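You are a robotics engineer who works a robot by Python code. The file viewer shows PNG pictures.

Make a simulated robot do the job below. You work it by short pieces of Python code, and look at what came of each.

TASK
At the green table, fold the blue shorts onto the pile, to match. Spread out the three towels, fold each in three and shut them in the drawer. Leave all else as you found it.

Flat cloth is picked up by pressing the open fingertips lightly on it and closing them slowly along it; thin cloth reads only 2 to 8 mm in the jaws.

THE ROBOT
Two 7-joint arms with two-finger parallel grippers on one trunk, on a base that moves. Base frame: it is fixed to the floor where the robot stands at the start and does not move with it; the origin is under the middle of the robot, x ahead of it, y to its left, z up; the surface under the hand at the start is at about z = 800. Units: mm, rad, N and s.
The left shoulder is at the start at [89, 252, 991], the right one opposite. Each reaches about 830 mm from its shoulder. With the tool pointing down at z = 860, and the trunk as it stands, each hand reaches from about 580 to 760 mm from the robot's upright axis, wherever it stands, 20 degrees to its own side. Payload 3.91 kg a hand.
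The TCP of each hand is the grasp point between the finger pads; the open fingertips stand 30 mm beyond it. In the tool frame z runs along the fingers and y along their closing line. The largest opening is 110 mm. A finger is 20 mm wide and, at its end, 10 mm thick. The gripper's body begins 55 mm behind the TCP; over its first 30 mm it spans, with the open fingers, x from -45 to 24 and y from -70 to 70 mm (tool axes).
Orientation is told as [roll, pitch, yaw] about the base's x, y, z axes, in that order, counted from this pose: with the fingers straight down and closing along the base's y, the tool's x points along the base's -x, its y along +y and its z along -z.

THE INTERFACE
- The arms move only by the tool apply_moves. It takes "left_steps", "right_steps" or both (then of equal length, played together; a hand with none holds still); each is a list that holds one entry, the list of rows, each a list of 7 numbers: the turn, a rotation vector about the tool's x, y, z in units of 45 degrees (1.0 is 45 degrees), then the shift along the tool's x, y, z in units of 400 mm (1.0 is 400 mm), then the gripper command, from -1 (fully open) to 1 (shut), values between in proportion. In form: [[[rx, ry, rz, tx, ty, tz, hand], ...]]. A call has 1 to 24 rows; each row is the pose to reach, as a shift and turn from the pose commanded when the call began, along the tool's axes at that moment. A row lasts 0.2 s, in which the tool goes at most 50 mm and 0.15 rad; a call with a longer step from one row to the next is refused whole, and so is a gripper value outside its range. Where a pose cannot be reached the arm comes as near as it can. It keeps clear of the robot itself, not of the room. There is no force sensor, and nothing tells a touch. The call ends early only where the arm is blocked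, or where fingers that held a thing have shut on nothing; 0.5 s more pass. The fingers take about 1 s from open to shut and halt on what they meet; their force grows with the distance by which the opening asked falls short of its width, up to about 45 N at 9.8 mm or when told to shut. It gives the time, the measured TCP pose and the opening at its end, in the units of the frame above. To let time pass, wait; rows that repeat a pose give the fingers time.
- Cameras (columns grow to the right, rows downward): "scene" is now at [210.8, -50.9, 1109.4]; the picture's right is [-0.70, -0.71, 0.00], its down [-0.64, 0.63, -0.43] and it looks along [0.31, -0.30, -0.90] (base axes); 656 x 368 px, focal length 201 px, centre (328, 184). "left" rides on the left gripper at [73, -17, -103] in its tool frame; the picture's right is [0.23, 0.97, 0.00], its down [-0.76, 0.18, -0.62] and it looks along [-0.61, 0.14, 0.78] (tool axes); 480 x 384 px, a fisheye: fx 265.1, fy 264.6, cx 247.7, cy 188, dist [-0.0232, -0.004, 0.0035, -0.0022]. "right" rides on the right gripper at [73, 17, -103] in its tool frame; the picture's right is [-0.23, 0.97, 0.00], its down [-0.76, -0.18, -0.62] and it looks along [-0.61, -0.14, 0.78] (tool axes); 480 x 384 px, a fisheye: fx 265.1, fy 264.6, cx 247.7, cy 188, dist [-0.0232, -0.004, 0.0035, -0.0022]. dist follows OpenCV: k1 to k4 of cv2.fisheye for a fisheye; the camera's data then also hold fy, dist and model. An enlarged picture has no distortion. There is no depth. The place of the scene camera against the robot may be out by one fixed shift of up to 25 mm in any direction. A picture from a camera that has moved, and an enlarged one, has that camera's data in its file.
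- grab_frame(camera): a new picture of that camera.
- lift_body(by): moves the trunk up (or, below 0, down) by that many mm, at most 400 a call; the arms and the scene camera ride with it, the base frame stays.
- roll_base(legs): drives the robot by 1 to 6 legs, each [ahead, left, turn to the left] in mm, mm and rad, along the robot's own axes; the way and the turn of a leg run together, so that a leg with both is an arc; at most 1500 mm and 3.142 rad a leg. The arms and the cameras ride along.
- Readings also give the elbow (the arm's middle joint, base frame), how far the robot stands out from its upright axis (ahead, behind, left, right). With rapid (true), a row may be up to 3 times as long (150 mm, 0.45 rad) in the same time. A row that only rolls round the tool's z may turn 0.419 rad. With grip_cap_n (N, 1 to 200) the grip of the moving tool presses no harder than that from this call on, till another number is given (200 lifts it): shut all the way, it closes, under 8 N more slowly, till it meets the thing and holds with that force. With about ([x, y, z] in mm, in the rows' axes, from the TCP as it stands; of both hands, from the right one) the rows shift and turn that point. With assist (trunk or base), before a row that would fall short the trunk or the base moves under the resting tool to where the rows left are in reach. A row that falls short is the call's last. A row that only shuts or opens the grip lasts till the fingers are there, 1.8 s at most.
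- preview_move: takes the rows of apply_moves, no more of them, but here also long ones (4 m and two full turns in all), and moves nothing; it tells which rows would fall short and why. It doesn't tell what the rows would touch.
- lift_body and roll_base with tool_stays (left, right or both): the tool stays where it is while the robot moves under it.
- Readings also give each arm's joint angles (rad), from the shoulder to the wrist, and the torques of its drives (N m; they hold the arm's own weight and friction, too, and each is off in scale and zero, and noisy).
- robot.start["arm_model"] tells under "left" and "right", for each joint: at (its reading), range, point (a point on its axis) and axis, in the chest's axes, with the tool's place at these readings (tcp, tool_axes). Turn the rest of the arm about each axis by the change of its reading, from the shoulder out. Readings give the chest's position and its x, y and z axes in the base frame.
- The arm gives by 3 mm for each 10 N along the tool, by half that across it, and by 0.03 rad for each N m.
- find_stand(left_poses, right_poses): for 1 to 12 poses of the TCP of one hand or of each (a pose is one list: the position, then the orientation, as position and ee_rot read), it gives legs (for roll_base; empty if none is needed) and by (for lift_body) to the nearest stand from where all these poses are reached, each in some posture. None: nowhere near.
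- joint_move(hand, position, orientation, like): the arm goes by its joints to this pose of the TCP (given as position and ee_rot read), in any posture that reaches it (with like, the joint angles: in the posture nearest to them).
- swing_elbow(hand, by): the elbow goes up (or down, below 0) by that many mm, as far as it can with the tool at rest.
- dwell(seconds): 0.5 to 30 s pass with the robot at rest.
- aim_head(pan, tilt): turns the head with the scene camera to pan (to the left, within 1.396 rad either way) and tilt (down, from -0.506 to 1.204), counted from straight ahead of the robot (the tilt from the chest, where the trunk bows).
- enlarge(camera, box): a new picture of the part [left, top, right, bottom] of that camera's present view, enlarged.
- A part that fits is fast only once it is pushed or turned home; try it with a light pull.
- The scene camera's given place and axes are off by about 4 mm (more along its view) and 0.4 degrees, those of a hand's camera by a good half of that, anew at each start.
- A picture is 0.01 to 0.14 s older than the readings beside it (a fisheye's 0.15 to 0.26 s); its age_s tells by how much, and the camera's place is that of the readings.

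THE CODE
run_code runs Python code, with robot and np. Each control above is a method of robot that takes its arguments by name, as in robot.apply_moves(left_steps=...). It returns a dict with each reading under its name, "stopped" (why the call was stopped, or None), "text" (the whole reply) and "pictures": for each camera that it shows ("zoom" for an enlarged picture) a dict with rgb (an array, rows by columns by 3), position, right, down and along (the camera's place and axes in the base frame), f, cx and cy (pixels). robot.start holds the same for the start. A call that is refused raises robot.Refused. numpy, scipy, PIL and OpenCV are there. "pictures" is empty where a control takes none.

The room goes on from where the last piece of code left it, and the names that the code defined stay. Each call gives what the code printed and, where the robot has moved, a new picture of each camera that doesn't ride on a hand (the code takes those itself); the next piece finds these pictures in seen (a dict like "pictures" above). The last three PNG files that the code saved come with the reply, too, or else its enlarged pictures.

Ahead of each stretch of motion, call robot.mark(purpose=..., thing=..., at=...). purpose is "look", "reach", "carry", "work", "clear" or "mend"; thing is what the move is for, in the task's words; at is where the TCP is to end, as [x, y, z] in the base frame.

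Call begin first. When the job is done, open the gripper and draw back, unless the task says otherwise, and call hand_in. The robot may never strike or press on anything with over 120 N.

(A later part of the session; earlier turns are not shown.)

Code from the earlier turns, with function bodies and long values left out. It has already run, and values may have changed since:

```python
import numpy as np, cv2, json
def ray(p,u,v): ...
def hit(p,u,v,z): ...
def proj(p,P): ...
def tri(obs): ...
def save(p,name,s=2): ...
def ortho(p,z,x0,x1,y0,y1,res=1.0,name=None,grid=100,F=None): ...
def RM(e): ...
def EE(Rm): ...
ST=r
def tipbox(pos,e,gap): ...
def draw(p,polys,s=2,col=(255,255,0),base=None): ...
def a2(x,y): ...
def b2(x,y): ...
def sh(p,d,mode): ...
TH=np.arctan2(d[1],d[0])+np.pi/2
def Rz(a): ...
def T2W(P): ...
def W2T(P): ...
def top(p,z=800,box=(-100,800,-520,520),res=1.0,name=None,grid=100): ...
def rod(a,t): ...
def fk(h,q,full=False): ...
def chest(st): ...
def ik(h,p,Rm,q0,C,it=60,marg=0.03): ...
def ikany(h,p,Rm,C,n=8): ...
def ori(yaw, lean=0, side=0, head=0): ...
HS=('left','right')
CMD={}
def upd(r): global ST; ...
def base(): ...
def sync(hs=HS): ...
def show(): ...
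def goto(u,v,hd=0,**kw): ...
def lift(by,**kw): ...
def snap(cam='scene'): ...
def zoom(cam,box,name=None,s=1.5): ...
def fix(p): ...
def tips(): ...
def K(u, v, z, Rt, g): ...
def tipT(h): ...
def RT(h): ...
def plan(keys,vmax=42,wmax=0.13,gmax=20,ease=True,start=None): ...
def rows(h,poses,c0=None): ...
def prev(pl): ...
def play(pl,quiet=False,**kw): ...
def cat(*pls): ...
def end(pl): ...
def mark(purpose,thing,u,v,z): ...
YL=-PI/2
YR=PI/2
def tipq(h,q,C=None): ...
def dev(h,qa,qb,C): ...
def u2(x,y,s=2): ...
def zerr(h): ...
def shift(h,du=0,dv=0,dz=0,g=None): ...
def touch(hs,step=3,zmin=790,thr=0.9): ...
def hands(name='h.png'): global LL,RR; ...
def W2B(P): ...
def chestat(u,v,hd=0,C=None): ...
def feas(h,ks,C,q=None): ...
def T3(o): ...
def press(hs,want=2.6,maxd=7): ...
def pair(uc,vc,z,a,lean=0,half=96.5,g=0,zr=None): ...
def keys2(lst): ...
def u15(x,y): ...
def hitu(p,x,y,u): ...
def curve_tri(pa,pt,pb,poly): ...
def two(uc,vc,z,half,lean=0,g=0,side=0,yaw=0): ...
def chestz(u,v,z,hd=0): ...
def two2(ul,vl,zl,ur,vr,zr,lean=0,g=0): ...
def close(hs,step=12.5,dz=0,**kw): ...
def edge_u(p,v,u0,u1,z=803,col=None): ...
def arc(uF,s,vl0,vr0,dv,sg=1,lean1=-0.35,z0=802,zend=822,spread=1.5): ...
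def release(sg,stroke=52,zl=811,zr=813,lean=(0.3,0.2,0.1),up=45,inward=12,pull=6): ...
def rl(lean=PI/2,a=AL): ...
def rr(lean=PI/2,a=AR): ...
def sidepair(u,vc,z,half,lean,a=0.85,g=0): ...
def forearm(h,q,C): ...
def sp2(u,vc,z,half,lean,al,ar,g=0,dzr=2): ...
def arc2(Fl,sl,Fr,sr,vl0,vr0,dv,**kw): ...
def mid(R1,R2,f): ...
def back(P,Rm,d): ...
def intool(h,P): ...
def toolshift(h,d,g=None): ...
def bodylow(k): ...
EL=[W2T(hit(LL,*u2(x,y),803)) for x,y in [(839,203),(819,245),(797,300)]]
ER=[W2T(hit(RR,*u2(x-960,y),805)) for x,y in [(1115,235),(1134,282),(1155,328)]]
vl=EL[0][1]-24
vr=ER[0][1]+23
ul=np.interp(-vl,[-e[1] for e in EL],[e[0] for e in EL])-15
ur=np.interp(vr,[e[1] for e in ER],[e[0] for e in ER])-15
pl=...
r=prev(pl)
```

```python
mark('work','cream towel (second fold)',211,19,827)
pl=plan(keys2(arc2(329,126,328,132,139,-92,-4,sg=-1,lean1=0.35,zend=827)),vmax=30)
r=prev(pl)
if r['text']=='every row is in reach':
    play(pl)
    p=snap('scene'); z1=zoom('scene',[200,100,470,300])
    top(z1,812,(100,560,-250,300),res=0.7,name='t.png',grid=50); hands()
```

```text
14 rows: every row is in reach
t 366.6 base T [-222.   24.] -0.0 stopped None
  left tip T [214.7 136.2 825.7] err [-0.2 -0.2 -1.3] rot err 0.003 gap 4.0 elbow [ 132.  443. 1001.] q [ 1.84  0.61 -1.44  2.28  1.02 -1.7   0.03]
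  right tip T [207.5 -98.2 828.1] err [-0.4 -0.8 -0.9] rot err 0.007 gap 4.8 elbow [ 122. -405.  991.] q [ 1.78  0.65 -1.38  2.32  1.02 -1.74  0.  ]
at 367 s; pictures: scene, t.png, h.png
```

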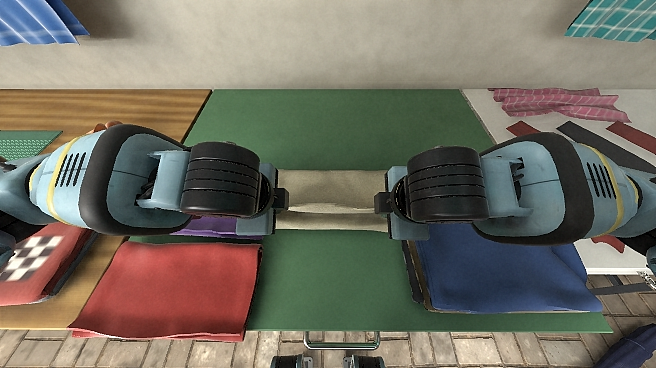

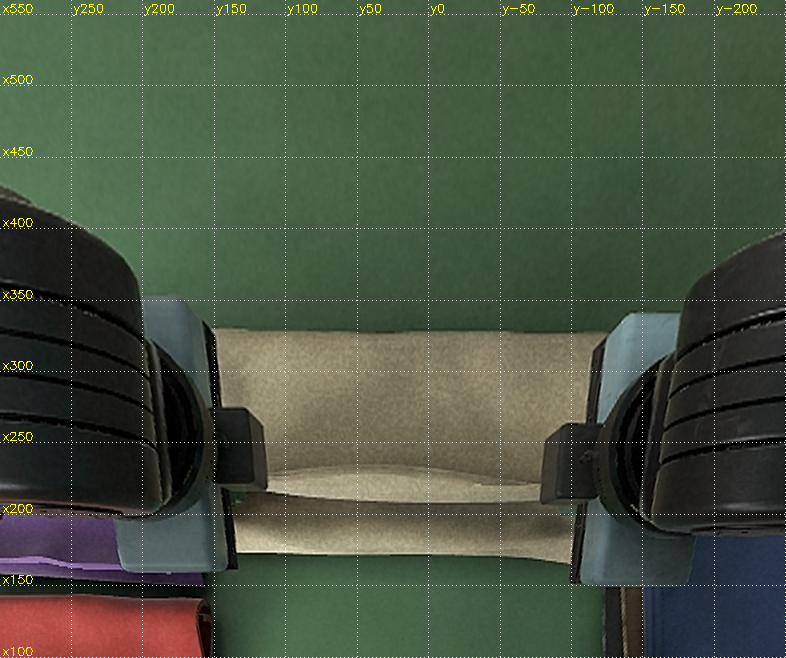

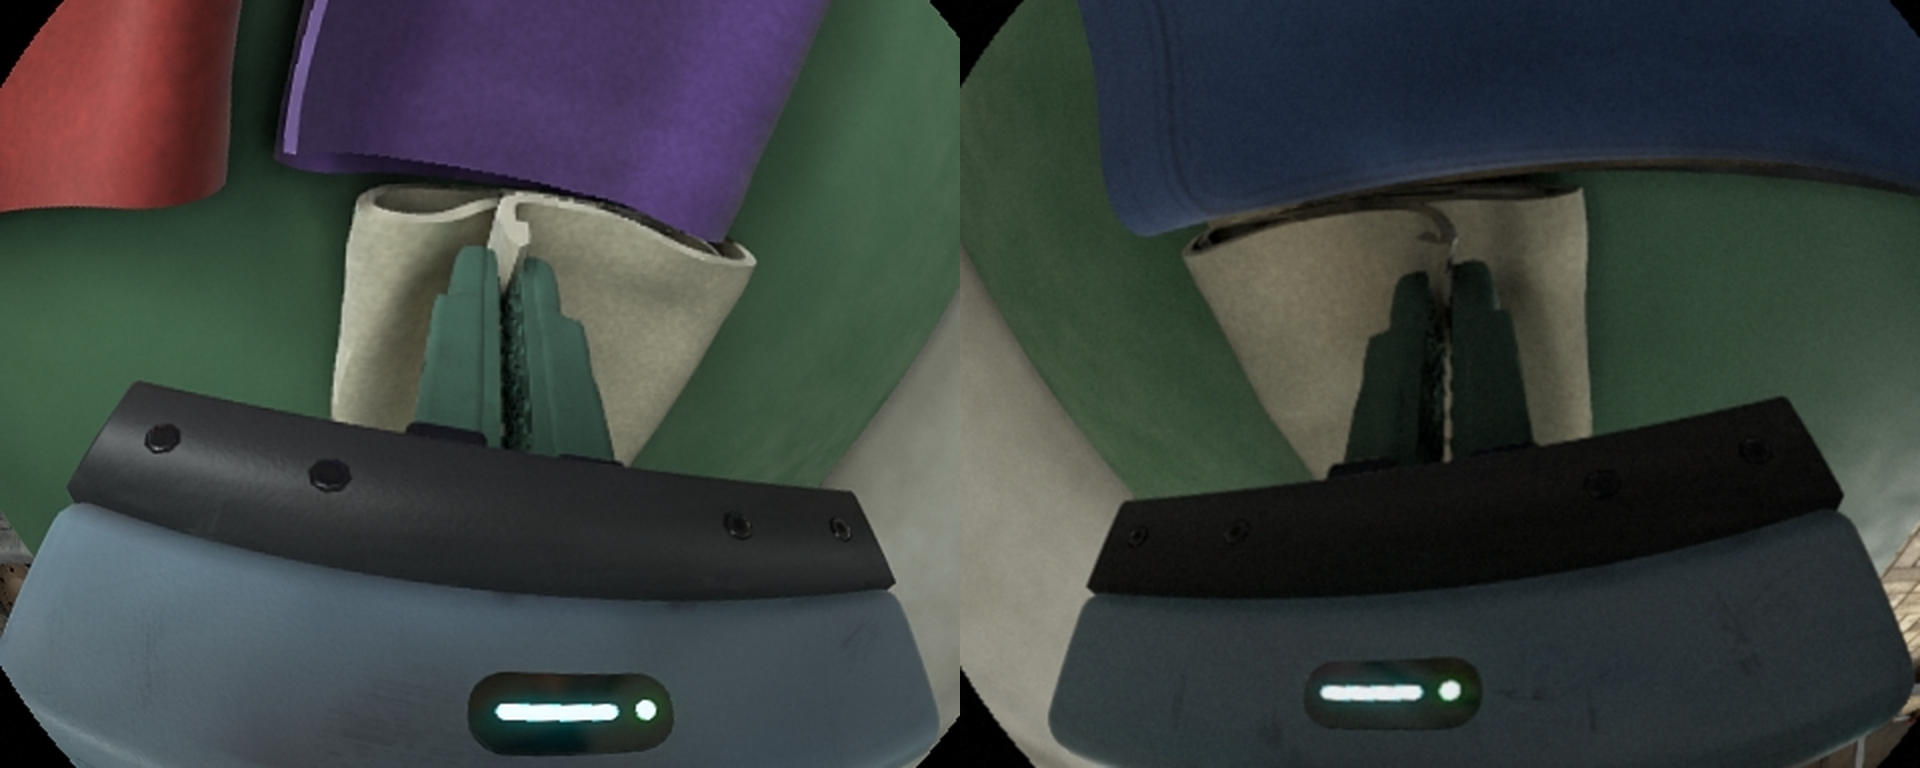

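```python
mark('clear','cream towel',146,19,880)
pl=release(-1,zl=821,zr=823,pull=3,stroke=50,inward=8,up=58)
r=prev(pl)
if r['text']=='every row is in reach':
    play(pl)
    p=snap('scene'); z1=zoom('scene',[200,100,470,300])
    top(z1,812,(100,560,-250,300),res=0.7,name='t.png',grid=50); hands()
```

```text
10 rows: every row is in reach
t 369.3 base T [-222.   24.] -0.0 stopped None
  left tip T [149.8 128.3 877.8] err [-0.2 -0.2 -1.2] rot err 0.002 gap 34.8 elbow [ 147.  433. 1047.] q [ 1.99  0.57 -1.37  2.24  1.56 -1.74  0.09]
  right tip T [143.1 -89.6 880.2] err [ 0.1 -0.1 -0.8] rot err 0.003 gap 34.5 elbow [ 140. -394. 1045.] q [ 1.97  0.61 -1.35  2.29  1.57 -1.75  0.09]
at 369 s; pictures: scene, t.png, h.png
```

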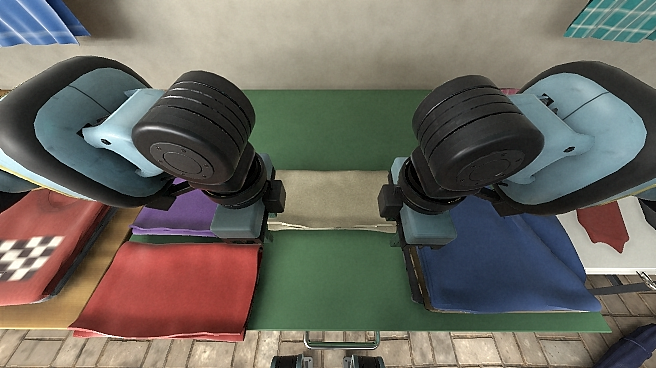

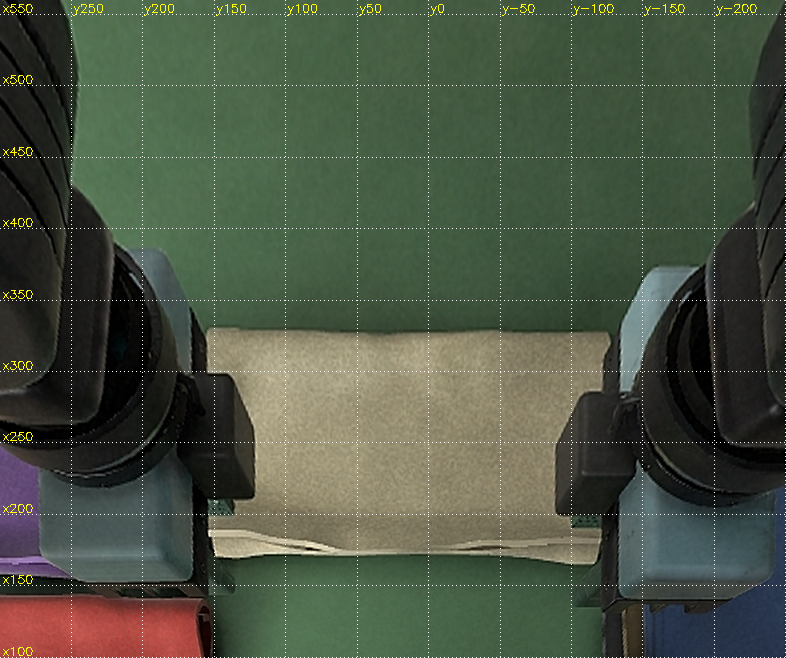

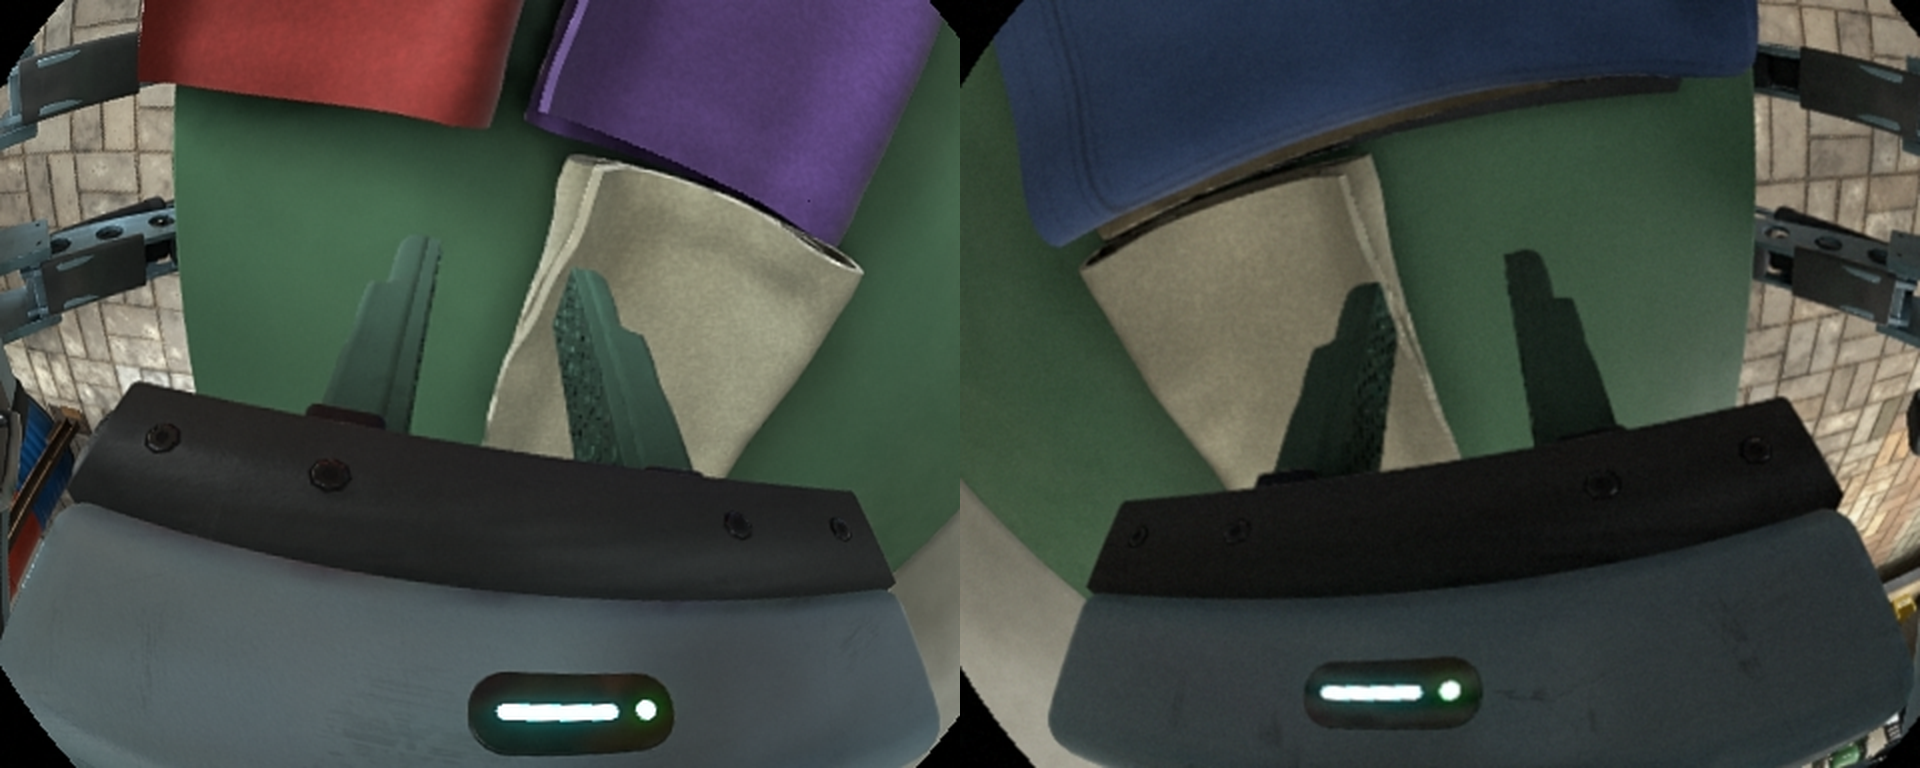

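```python
show()
print([k for k in ST if 'stand' in k or 'out' in k], [ST[k] for k in ST if 'stand' in k or 'out' in k])
q0=np.array([1.7,0.55,-1.4,2.0,1.1,-1.6,-0.1])
def okk(h,k,C):
    q,a,b=ik(h,k[0],k[1],q0.copy(),C); return a<1 and b<0.01,q
for zc_ in (1040,1090,1140,1190):
    C=chestz(0,0,zc_); out=[]
    for (z,lean,y) in [(802,0,92),(802,.15,92),(802,.15,240),(802,.15,-40),(685,0,92),(685,.25,92),(900,0,92)]:
        xs=[x for x in range(200,820,20) if okk('left',K(x,y,z,ori(YL,lean),0),C)[0]]
        out.append(((z,lean,y),(min(xs),max(xs)) if xs else None))
    print(zc_,out)
print(robot.start['arm_model']['left'].keys() if isinstance(robot.start['arm_model']['left'],dict) else '')
print(robot.start['arm_model']['left'])
```

```text
t 369.3 base T [-222.   24.] -0.0 stopped None
  left tip T [149.8 128.3 877.8] err [-0.2 -0.2 -1.2] rot err 0.002 gap 34.8 elbow [ 147.  433. 1047.] q [ 1.99  0.57 -1.37  2.24  1.56 -1.74  0.09]
  right tip T [143.1 -89.6 880.2] err [ 0.1 -0.1 -0.8] rot err 0.003 gap 34.5 elbow [ 140. -394. 1045.] q [ 1.97  0.61 -1.35  2.29  1.57 -1.75  0.09]
["left joints allow a turn about the tool's z of", "right joints allow a turn about the tool's z of", 'stands out'] [[2.967, -2.793], [2.793, -2.967], [440.0, 310.0, 480.0, 490.0]]
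1040 [((802, 0, 92), (320, 700)), ((802, 0.15, 92), (340, 720)), ((802, 0.15, 240), (400, 740)), ((802, 0.15, -40), (200, 680)), ((685, 0, 92), (280, 680)), ((685, 0.25, 92), (340, 740)), ((900, 0, 92), (300, 680))]
1090 [((802, 0, 92), (300, 680)), ((802, 0.15, 92), (320, 720)), ((802, 0.15, 240), (380, 740)), ((802, 0.15, -40), (200, 660)), ((685, 0, 92), (220, 660)), ((685, 0.25, 92), (260, 720)), ((900, 0, 92), (300, 680))]
1140 [((802, 0, 92), (260, 660)), ((802, 0.15, 92), (300, 700)), ((802, 0.15, 240), (360, 720)), ((802, 0.15, -40), (200, 640)), ((685, 0, 92), (200, 640)), ((685, 0.25, 92), (200, 680)), ((900, 0, 92), (300, 680))]
1190 [((802, 0, 92), (220, 640)), ((802, 0.15, 92), (240, 680)), ((802, 0.15, 240), (320, 700)), ((802, 0.15, -40), (200, 620)), ((685, 0, 92), (200, 600)), ((685, 0.25, 92), (200, 640)), ((900, 0, 92), (280, 660))]
dict_keys(['at', 'range', 'point', 'axis', 'slides', 'tcp', 'tool_axes'])
{'at': [2.41554, 0.00628, -1.47393, 1.38335, 1.76645, -1.71287, 1.39679], 'range': [[-1.15192, 2.96706], [-0.40143, 2.56563], [-2.56563, 2.56563], [0.03491, 2.51327], [-2.86234, 2.86234], [-2.00713, 2.00713], [-3.00197, 3.00197]], 'point': [[20.0, 182.0, 0.0], [20.0, 252.0, 0.0], [86.3, 252.6, 74.7], [238.9, 224.2, 250.9], [264.4, 134.0, 293.0], [276.3, -70.1, 336.2], [308.6, -69.6, 291.7]], 'axis': [[0.0, -1.0, 0.0], [-0.7478, 0.0, 0.6639], [-0.6639, -0.0063, -0.7478], [0.7447, -0.0967, -0.6603], [-0.0567, 0.9767, -0.207], [-0.797, -0.1692, -0.5798], [-0.5872, -0.0075, 0.8094]], 'slides': [False, False, False, False, False, False, False], 'tcp': [387.8, -68.6, 182.4], 'tool_axes': [[-0.8095, 0.0039, -0.5872], [-0.0012, 1.0, 0.0084], [0.5872, 0.0075, -0.8094]]}
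at 369 s; pictures: none, as the robot has not moved
```

```python
sync(); CMD['left'][2]=CMD['right'][2]=36.
def hk(ub,zb,vb,lean,g,d=15,yaw=YR):
    Rm=ori(yaw,lean); P=np.array([ub,vb,zb])+d*Rm[:,2]; return K(*P,Rm,g)
for bu,bv,vb in [(-490,20,-10),(-520,20,-10),(-560,20,-10),(-600,20,-10)]:
    du=-222-bu; dv=24-bv
    for le in (0.0,0.3):
        ksR=[hk(-75+du,760,vb+dv,0.7,36),hk(-24+du,714,vb+dv,0.8,36),hk(-100+du,714,vb+dv,0.7,0),hk(-280+du,714,vb+dv,le,0)]
        ksL=[K(-120+du,260+dv,880,ori(YL),36)]*4
        pl=plan({'left':ksL,'right':ksR})
        print(bu,bv,le); r=prev(pl)
```

```text
-490 20 0.0
16 rows: every row is in reach
-490 20 0.3
15 rows: every row is in reach
-520 20 0.0
16 rows: every row is in reach
-520 20 0.3
15 rows: every row is in reach
-560 20 0.0
16 rows: every row is in reach
-560 20 0.3
15 rows: every row is in reach
-600 20 0.0
17 rows: every row is in reach
-600 20 0.3
15 rows: every row is in reach
at 369 s; pictures: scene
```

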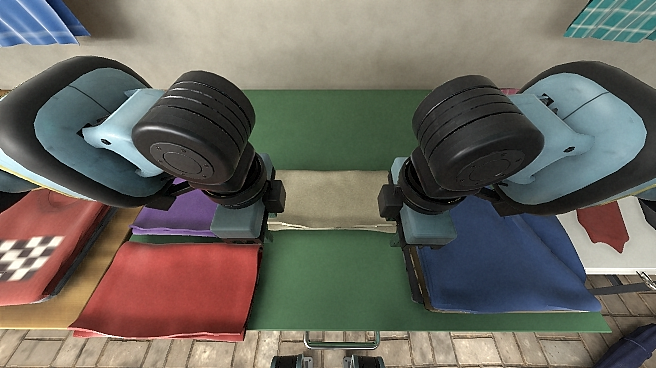

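```python
hands()
top(LL,0,(-2200,100,-1400,1400),res=3,name='a.png',grid=200); top(RR,0,(-2200,100,-1400,1400),res=3,name='b.png',grid=200)
```

```text
at 369 s; pictures: h.png, a.png, b.png
```

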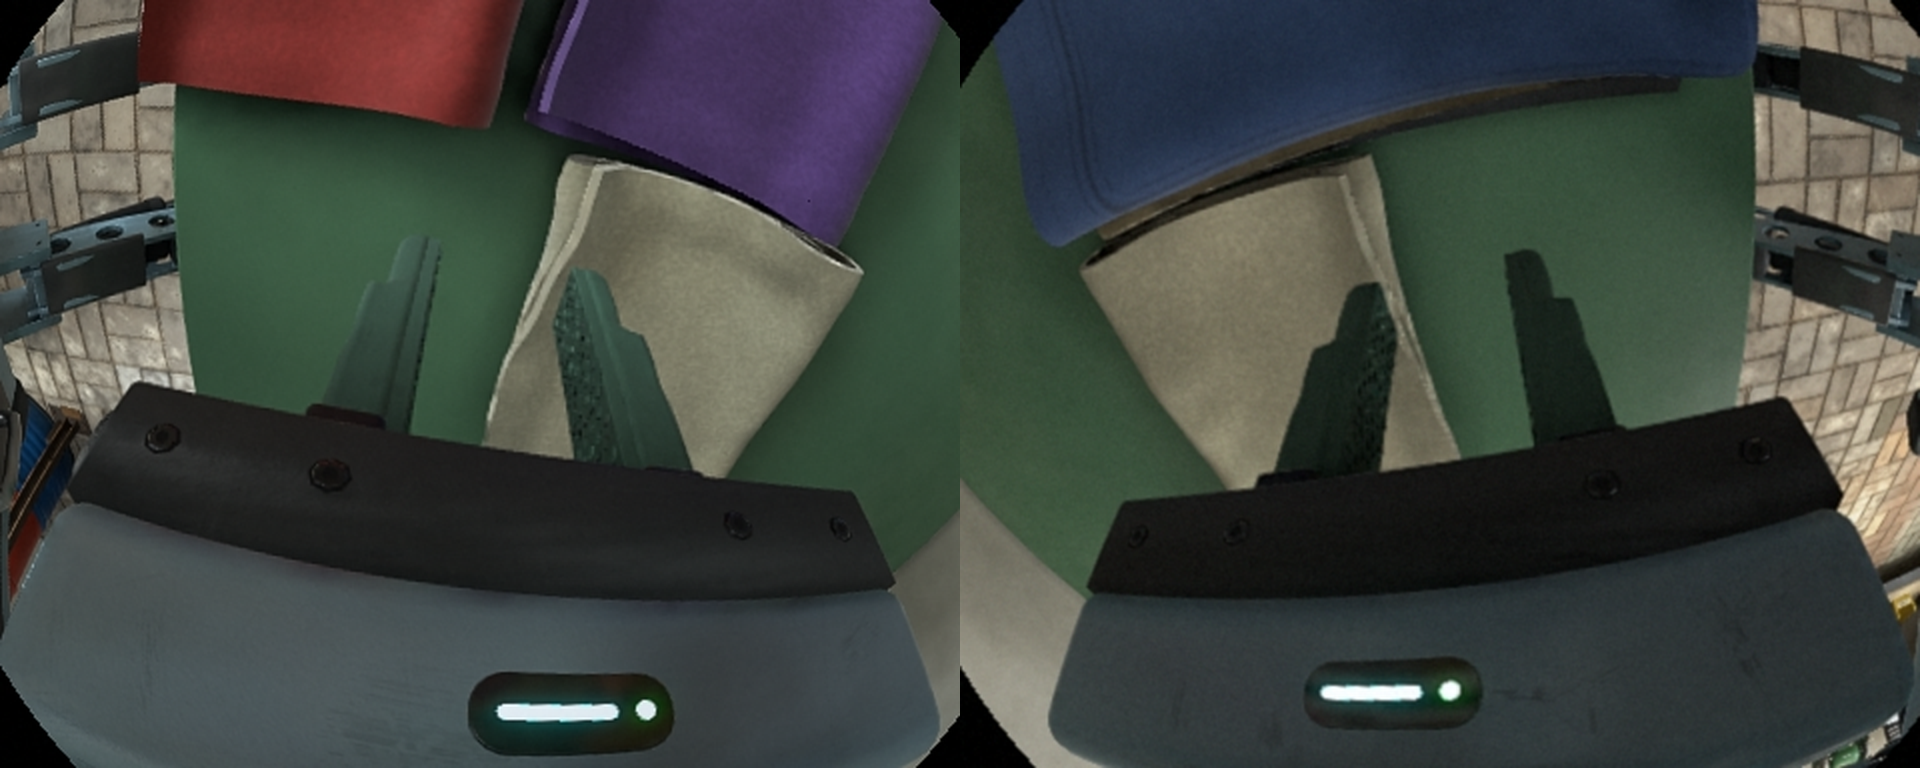

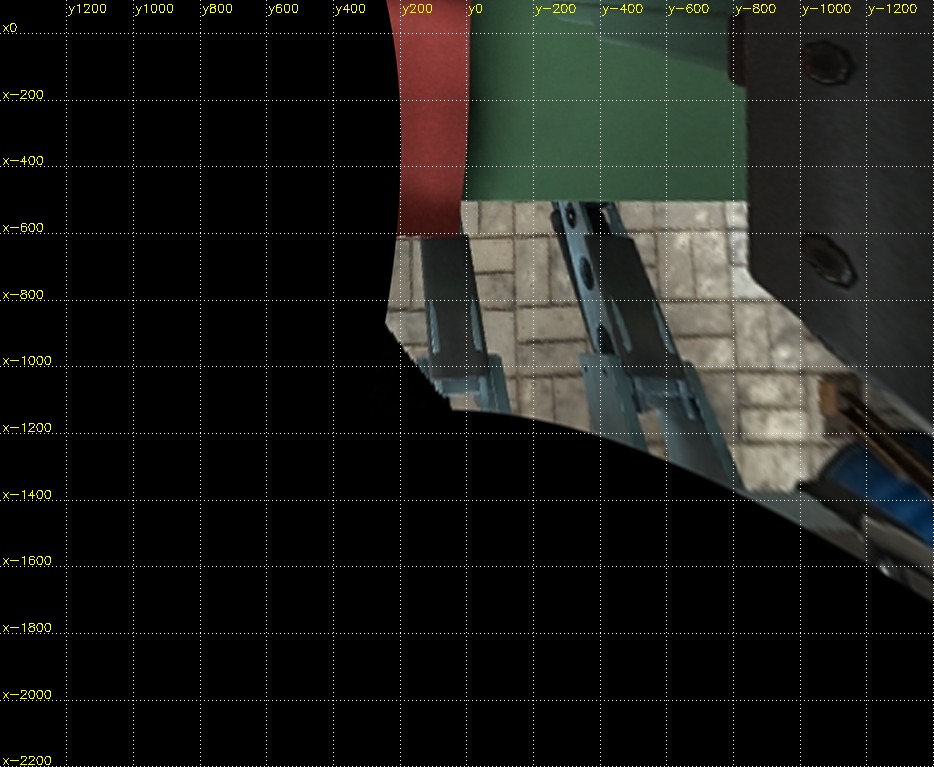

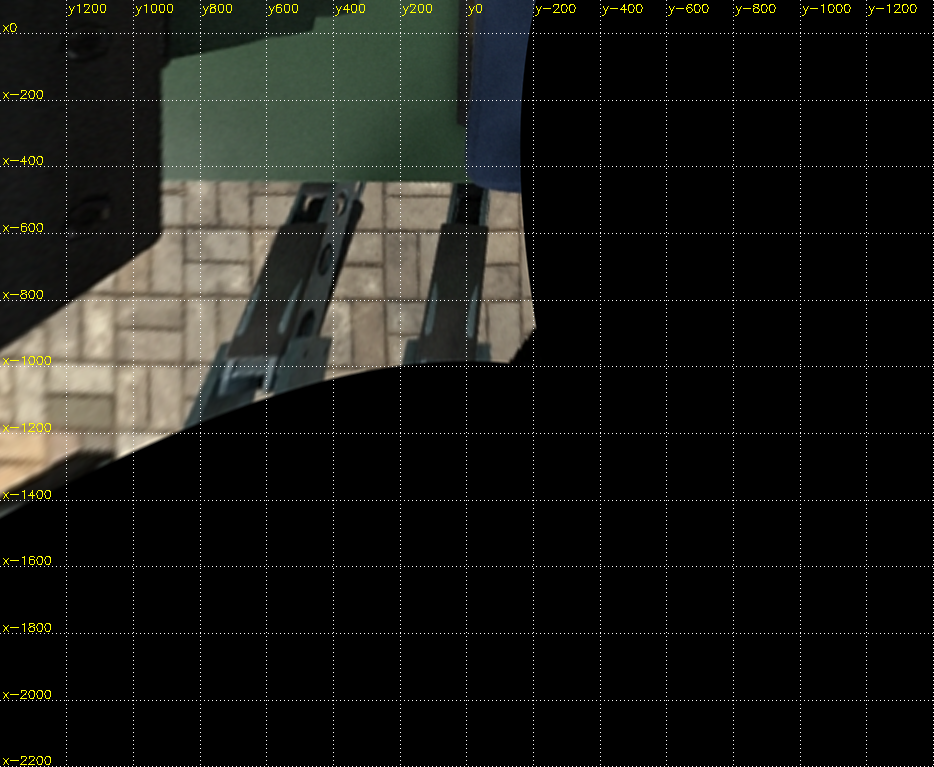

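```python
mark('reach','drawer handle',-14,-10,704)
goto(-488,0); sync(); CMD['left'][2]=CMD['right'][2]=36.; show()
p=snap('scene'); save(p,'s.png'); zh=zoom('scene',[270,150,410,240],'z.png',1.3); hands()
```

```text
leg [-266.  -25.] 0.0 took 2.3 None
t 371.6 base T [-485.    4.] -0.001 stopped None
  left tip T [-115.2  103.2  878. ] err [0. 0. 0.] rot err 0.0 gap 34.8 elbow [-117.  408. 1047.] q [ 1.99  0.57 -1.37  2.24  1.56 -1.74  0.09]
  right tip T [-122.5 -114.4  880.5] err [0. 0. 0.] rot err 0.0 gap 34.5 elbow [-127. -418. 1045.] q [ 1.97  0.61 -1.35  2.29  1.57 -1.75  0.09]
at 372 s; pictures: scene, s.png, z.png, h.png
```

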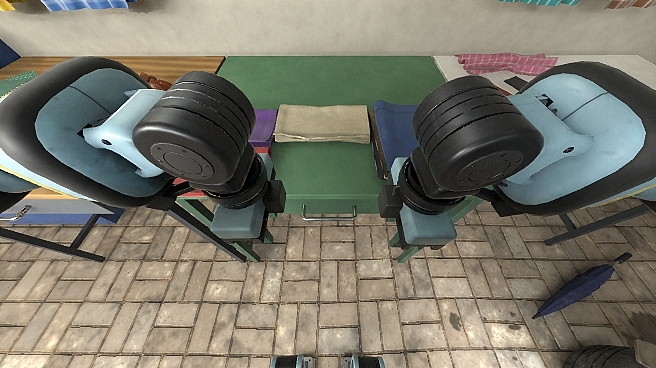

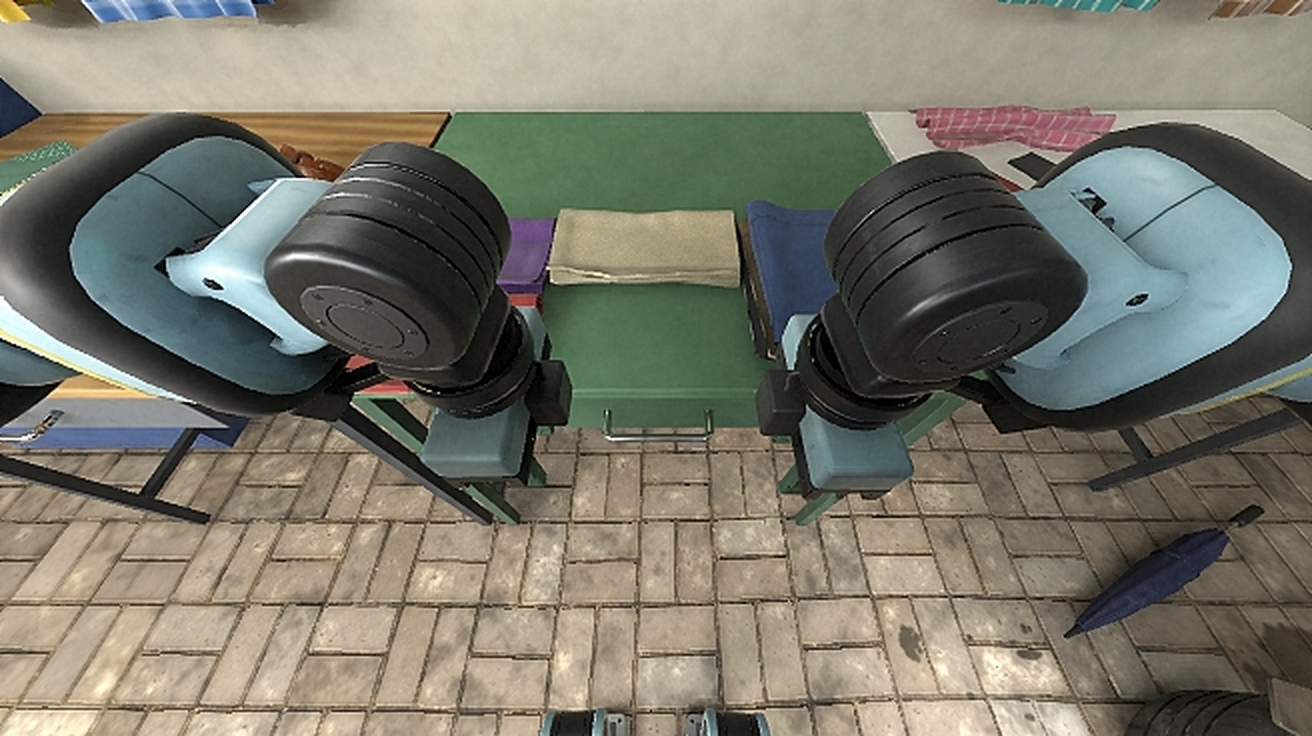

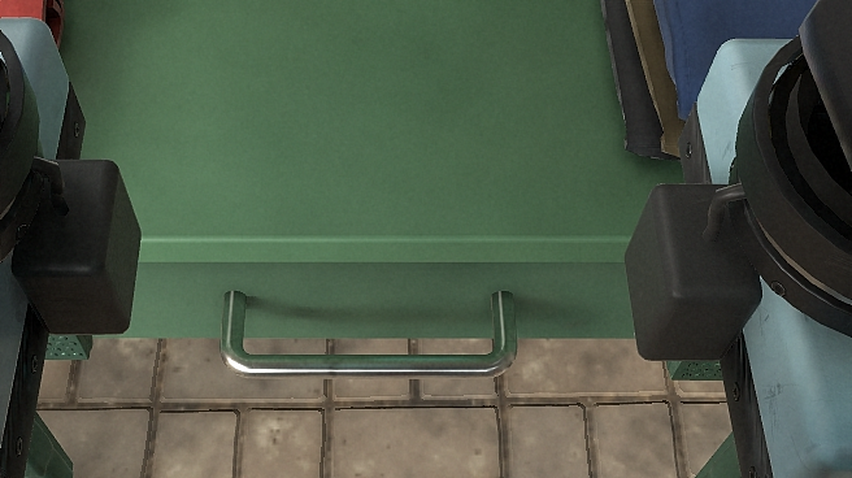

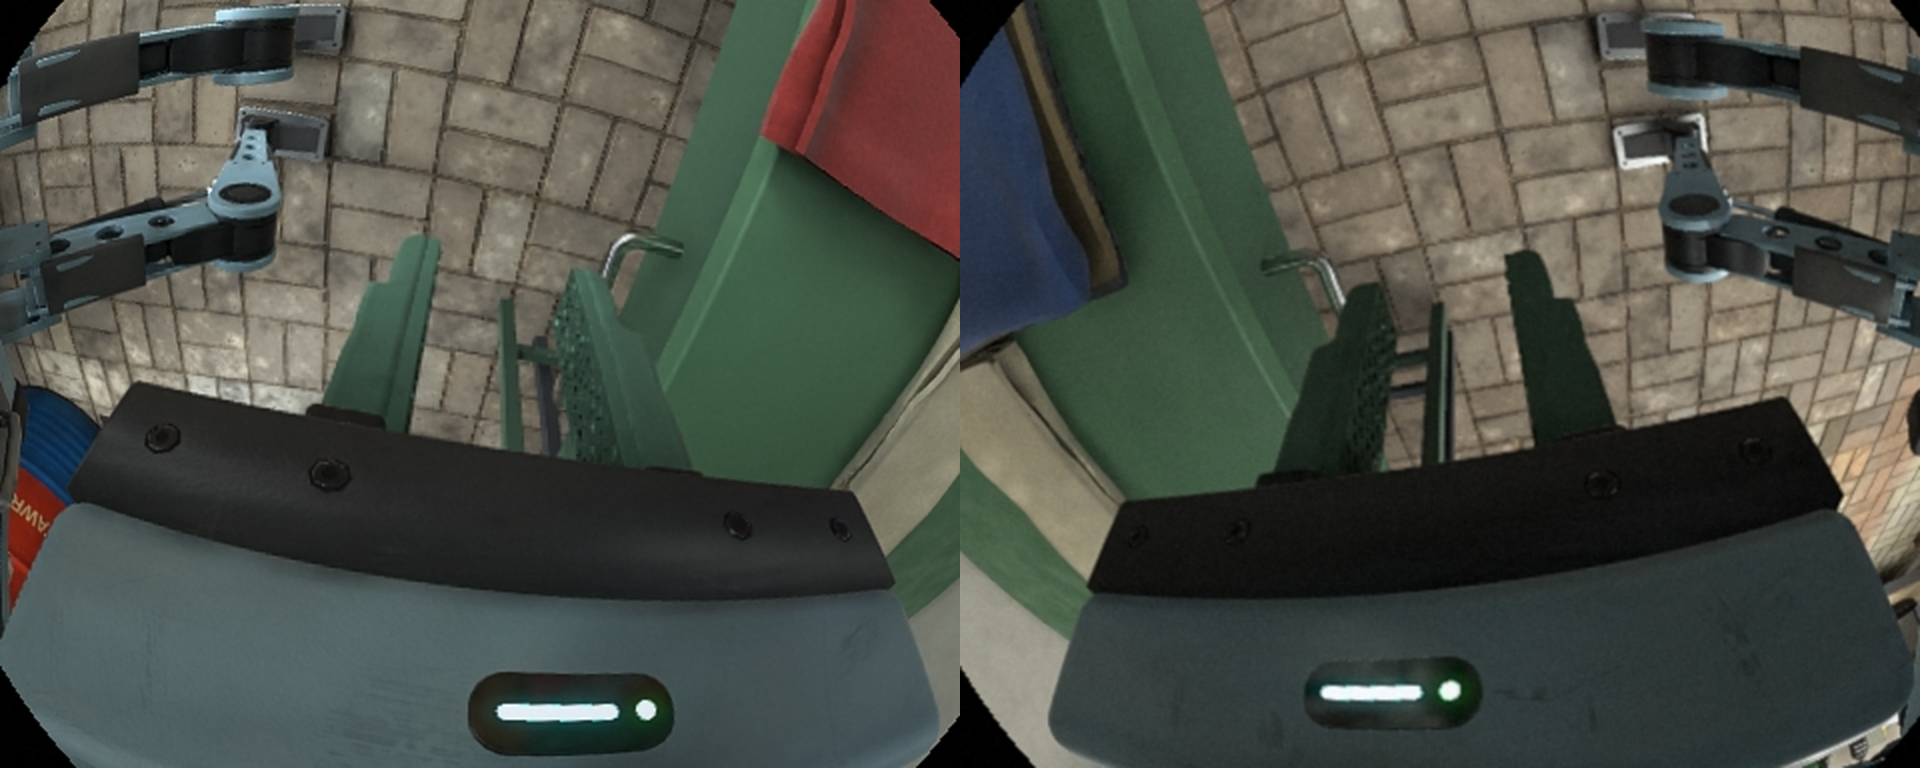

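```python
ZH0=zh; LH0,RH0=LL,RR
print('R post',T3([(zh,*u2(503,297,1.3)),(RR,*u2(1265-960,265))]))
print('L post',T3([(zh,*u2(235,297,1.3)),(LL,*u2(680,250))]))
print('R bend',T3([(zh,*u2(500,360,1.3)),(RR,*u2(1319-960,266))]))
print('L bend',T3([(zh,*u2(237,360,1.3)),(LL,*u2(624,243))]))
for z in (705,710,715,720): print(z,'bar',W2T(hit(zh,*u2(368,365,1.3),z)).round(1),'post',W2T(hit(zh,*u2(503,297,1.3),z)).round(1))
for uu in (10,20,30): print(uu,'bottom',hitu(zh,*u2(368,338,1.3),uu))
print('table edge',hitu(zh,*u2(368,240,1.3),0),hitu(zh,*u2(368,262,1.3),0))
```

```text
R post (array([ 14.7, -74.9, 713.3]), [0.8, 0.8])
L post (array([ 20. ,  67.8, 700.6]), [0.6, 0.6])
R bend (array([-26.2, -68.9, 725.3]), [1.3, 1.3])
L bend (array([-20.6,  63.7, 706.9]), [1.5, 1.5])
705 bar [-21.   -3.7 705. ] post [ 18.1 -76.  705. ]
710 bar [-23.3  -3.7 710. ] post [ 15.5 -75.3 710. ]
715 bar [-25.5  -3.7 715. ] post [ 12.9 -74.6 715. ]
720 bar [-27.8  -3.6 720. ] post [ 10.2 -73.8 720. ]
10 bottom [ 10.  -4. 672.]
20 bottom [ 20.  -4. 651.]
30 bottom [ 30.  -4. 630.]
table edge [  0.  -3. 795.] [  0.  -4. 775.]
at 372 s; pictures: none, as the robot has not moved
```

```python
A=plan({'left':[K(0,115,880,ori(YL),44),K(120,120,878,ori(YL),54)],'right':[K(-105,-55,815,ori(YR,0.5),44),hk(-24,712,-12,0.8,44,d=-45)]},vmax=34,wmax=0.12)
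r=prev(A)
if r['text']=='every row is in reach':
    play(A); p=snap('scene'); save(p,'s.png'); hands(); R5=RR
    zr5=zoom('right',[150,40,310,200],'b.png',1.5)
```

```text
9 rows: every row is in reach
t 373.8 base T [-485.    4.] -0.001 stopped None
  left tip T [119.8 120.3 878.4] err [-0.2  0.3  0.4] rot err 0.005 gap 53.8 elbow [ -91.  343. 1062.] q [ 2.05  0.36 -1.39  1.28  1.47 -1.7  -0.66]
  right tip T [-56.8 -12.  743.1] err [-0.6 -0.1 -0.4] rot err 0.005 gap 42.5 elbow [ -98. -287.  975.] q [ 1.83  0.19 -1.98  2.14  0.38 -1.76  0.5 ]
at 374 s; pictures: scene, s.png, h.png, b.png
```

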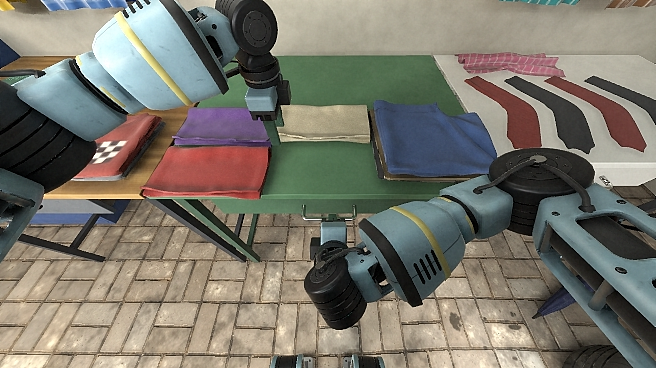

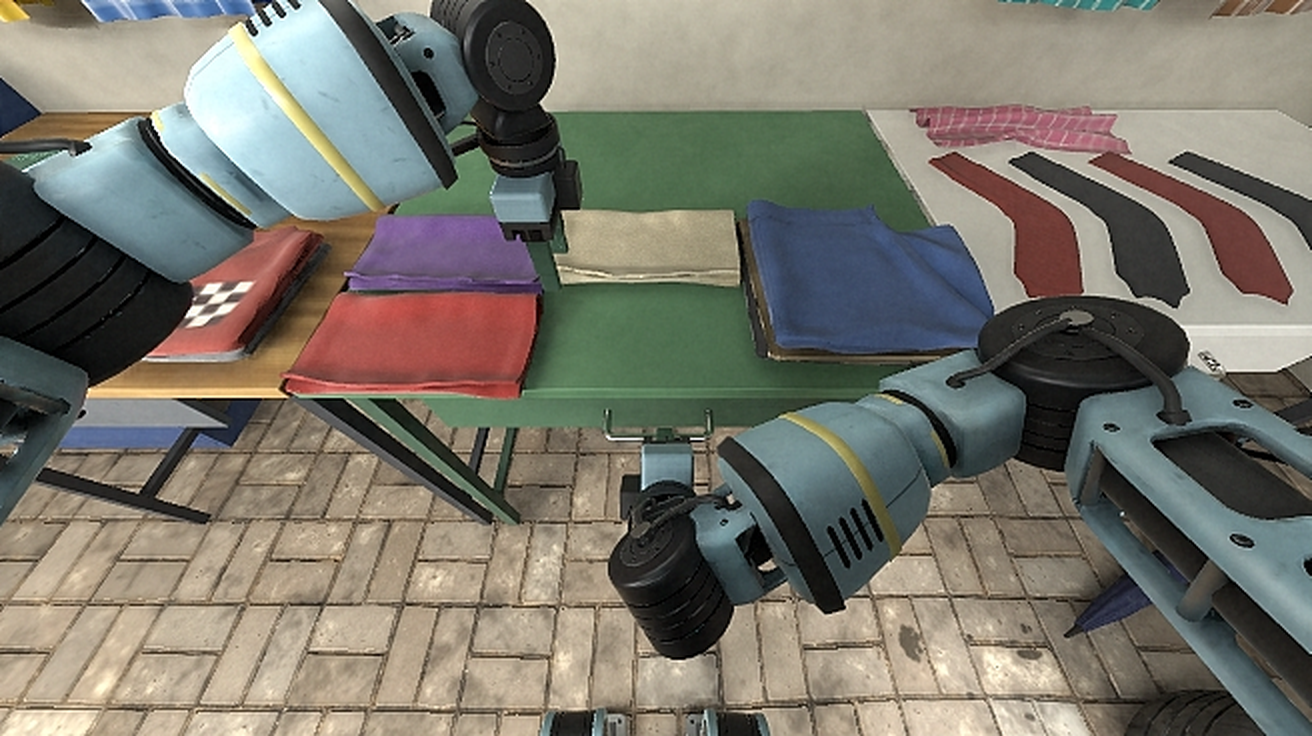

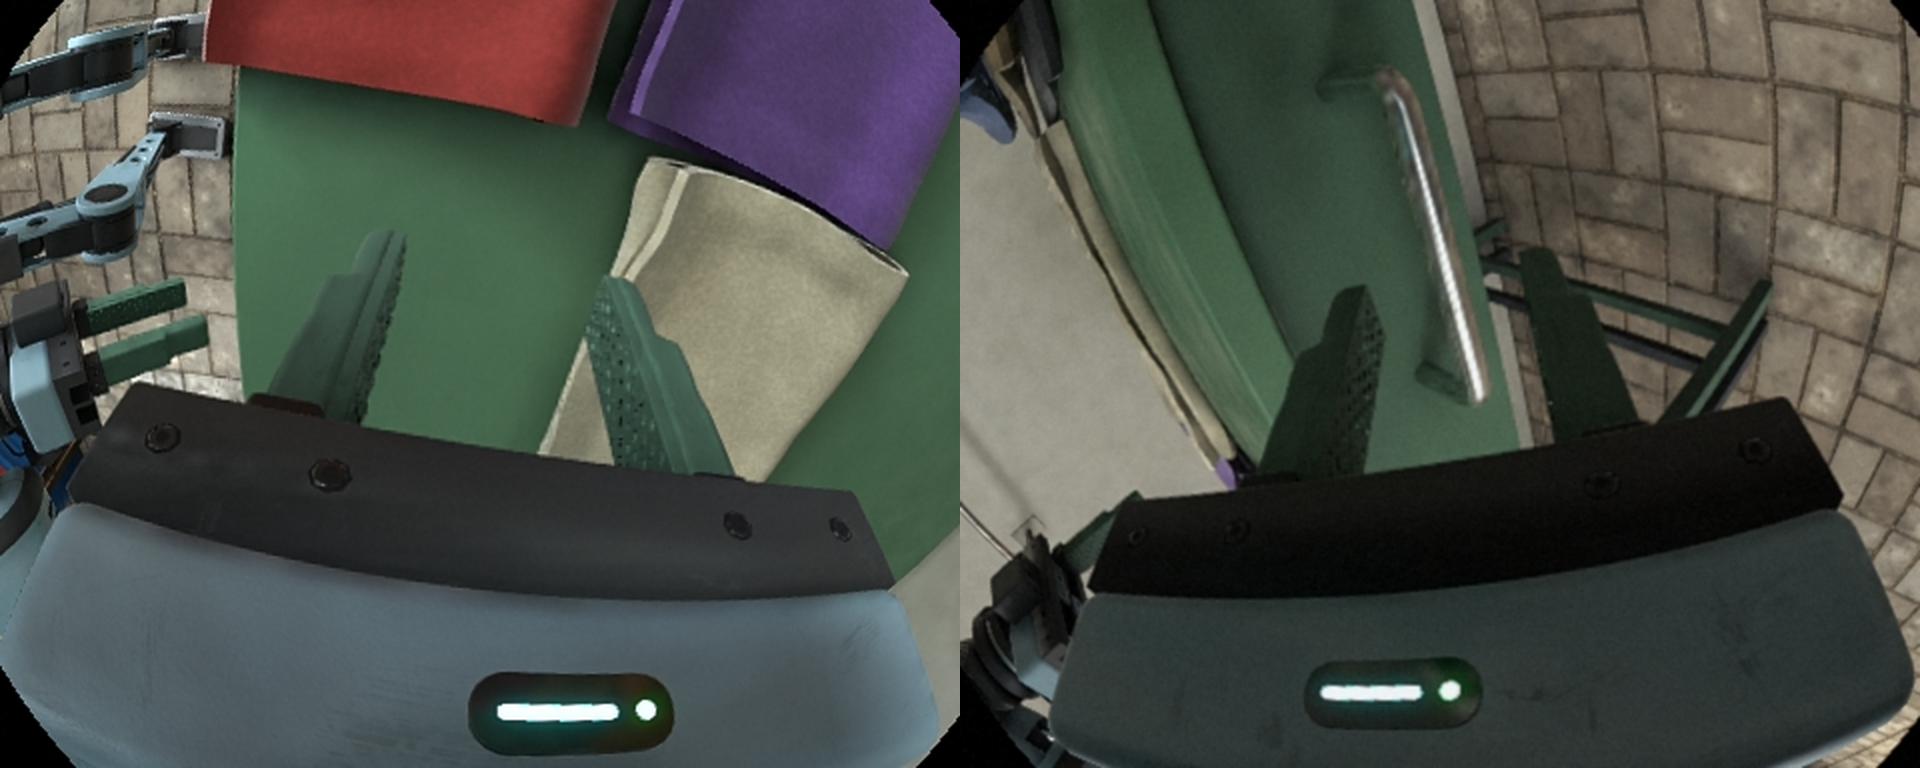

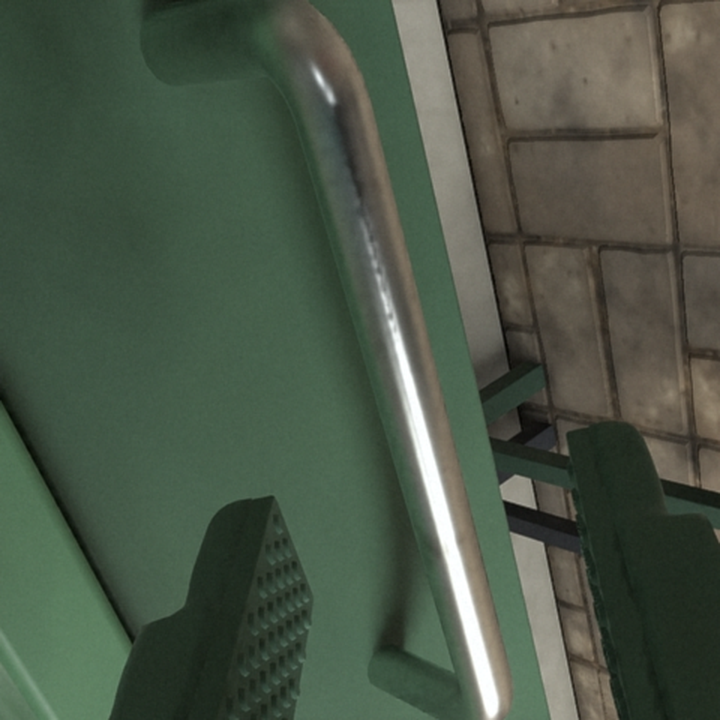

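```python
def uzline(p,x,y):
    o=W2T(p['position']); d=ray(p,x,y)@Rz(TH); return o[[0,2]],d[[0,2]]/np.linalg.norm(d[[0,2]])
def uzx(obs):
    A_=np.zeros((2,2)); b_=np.zeros(2)
    for o,d in [uzline(*q) for q in obs]:
        M=np.eye(2)-np.outer(d,d); A_+=M; b_+=M@o
    return np.linalg.solve(A_,b_).round(1)
b1=(zr5,*u2(390,300,1.5)); b2=(zr5,*u2(450,550,1.5))
print(uzx([b1,(RH0,*u2(1333-960,290))]),uzx([b2,(RH0,*u2(1333-960,290))]),uzx([b1,(LH0,*u2(611,270))]))
for q in (b1,b2):
    o,d=uzline(*q); print(o,d,[(uu,round(o[1]+d[1]*(uu-o[0])/d[0],1)) for uu in(-28,-24,-20)])
print(T3([(R5,*u2(1325-960,88)),(RH0,*u2(1265-960,265))]), T3([(R5,*u2(1390-960,82)),(RH0,*u2(1319-960,266))]),T3([(R5,*u2(1424-960,373)),(LH0,*u2(680,250))]))
```

```text
[-25.1 719.2] [-25.8 721.1] [-29.5 722.5]
[-164.96523485  823.2       ] [ 0.80258945 -0.59653179] [(-28, np.float64(721.4)), (-24, np.float64(718.4)), (-20, np.float64(715.5))]
[-164.96523485  823.2       ] [ 0.8062616  -0.59155915] [(-28, np.float64(722.7)), (-24, np.float64(719.8)), (-20, np.float64(716.8))]
(array([ 11. , -76.5, 723.7]), [2.1, 2.1]) (array([-25. , -70. , 723.6]), [2.1, 2.1]) (array([ 16. ,  70.4, 715.9]), [4.3, 4.3])
at 374 s; pictures: none, as the robot has not moved
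```

```python
A=plan({'right':[hk(-25,719,-12,0.8,34,d=-8),hk(-25,719,-12,0.8,33,d=15)]},vmax=22)
play(A,quiet=True); close(['right'],step=17)
print(ST['right_joint torques'])
mark('work','drawer (open)',-270,-12,704)
A=plan({'right':[hk(-55,719,-12,0.8,0)]},vmax=12); r=play(A); print(ST['right_joint torques'])
if not r['stopped'] and abs(tipT('right')[0]-(-55+10.8))<8:
    A=plan({'right':[hk(-125,719,-12,0.62,0)]},vmax=24); r=play(A); print(ST['right_joint torques'])
p=snap('scene'); save(p,'s.png'); hands()
```

```text
t 375.9 base T [-485.    4.] -0.001 stopped None
  left tip T [119.7 120.4 877.8] err [-0.3  0.4 -0.2] rot err 0.003 gap 53.8 elbow [ -91.  343. 1062.] q [ 2.04  0.36 -1.4   1.28  1.46 -1.7  -0.66]
  right tip T [-14.4 -11.9 708.2] err [-0.3  0.1 -0.5] rot err 0.006 gap 11.8 elbow [-101. -291.  970.] q [ 1.82  0.2  -2.01  1.97  0.34 -1.59  0.46]
[13.93, -1.91, 7.42, 2.19, -0.61, -0.37, 0.01]
t 377.1 base T [-485.    4.] -0.001 stopped None
  left tip T [120.4 120.5 877.2] err [ 0.5  0.5 -0.8] rot err 0.003 gap 53.8 elbow [ -91.  343. 1062.] q [ 2.04  0.36 -1.4   1.28  1.46 -1.7  -0.66]
  right tip T [-37.  -11.8 708.4] err [ 7.   0.2 -0.5] rot err 0.012 gap 11.8 elbow [-103. -288.  962.] q [ 1.79  0.19 -2.02  2.03  0.31 -1.66  0.49]
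[8.83, -3.68, 5.28, 7.02, 1.17, -0.2, 0.14]
t 378.3 base T [-485.    4.] -0.001 stopped None
  left tip T [120.3 120.3 877.5] err [ 0.3  0.3 -0.5] rot err 0.003 gap 53.8 elbow [ -91.  343. 1062.] q [ 2.05  0.36 -1.39  1.29  1.47 -1.7  -0.66]
  right tip T [-109.   -11.9  707.8] err [6.7 0.2 0.6] rot err 0.023 gap 11.8 elbow [-107. -282.  947.] q [ 1.74  0.18 -1.98  2.17  0.45 -1.76  0.53]
[6.83, -3.66, 4.76, 6.99, 1.96, 0.78, 0.18]
at 378 s; pictures: scene, s.png, h.png
```

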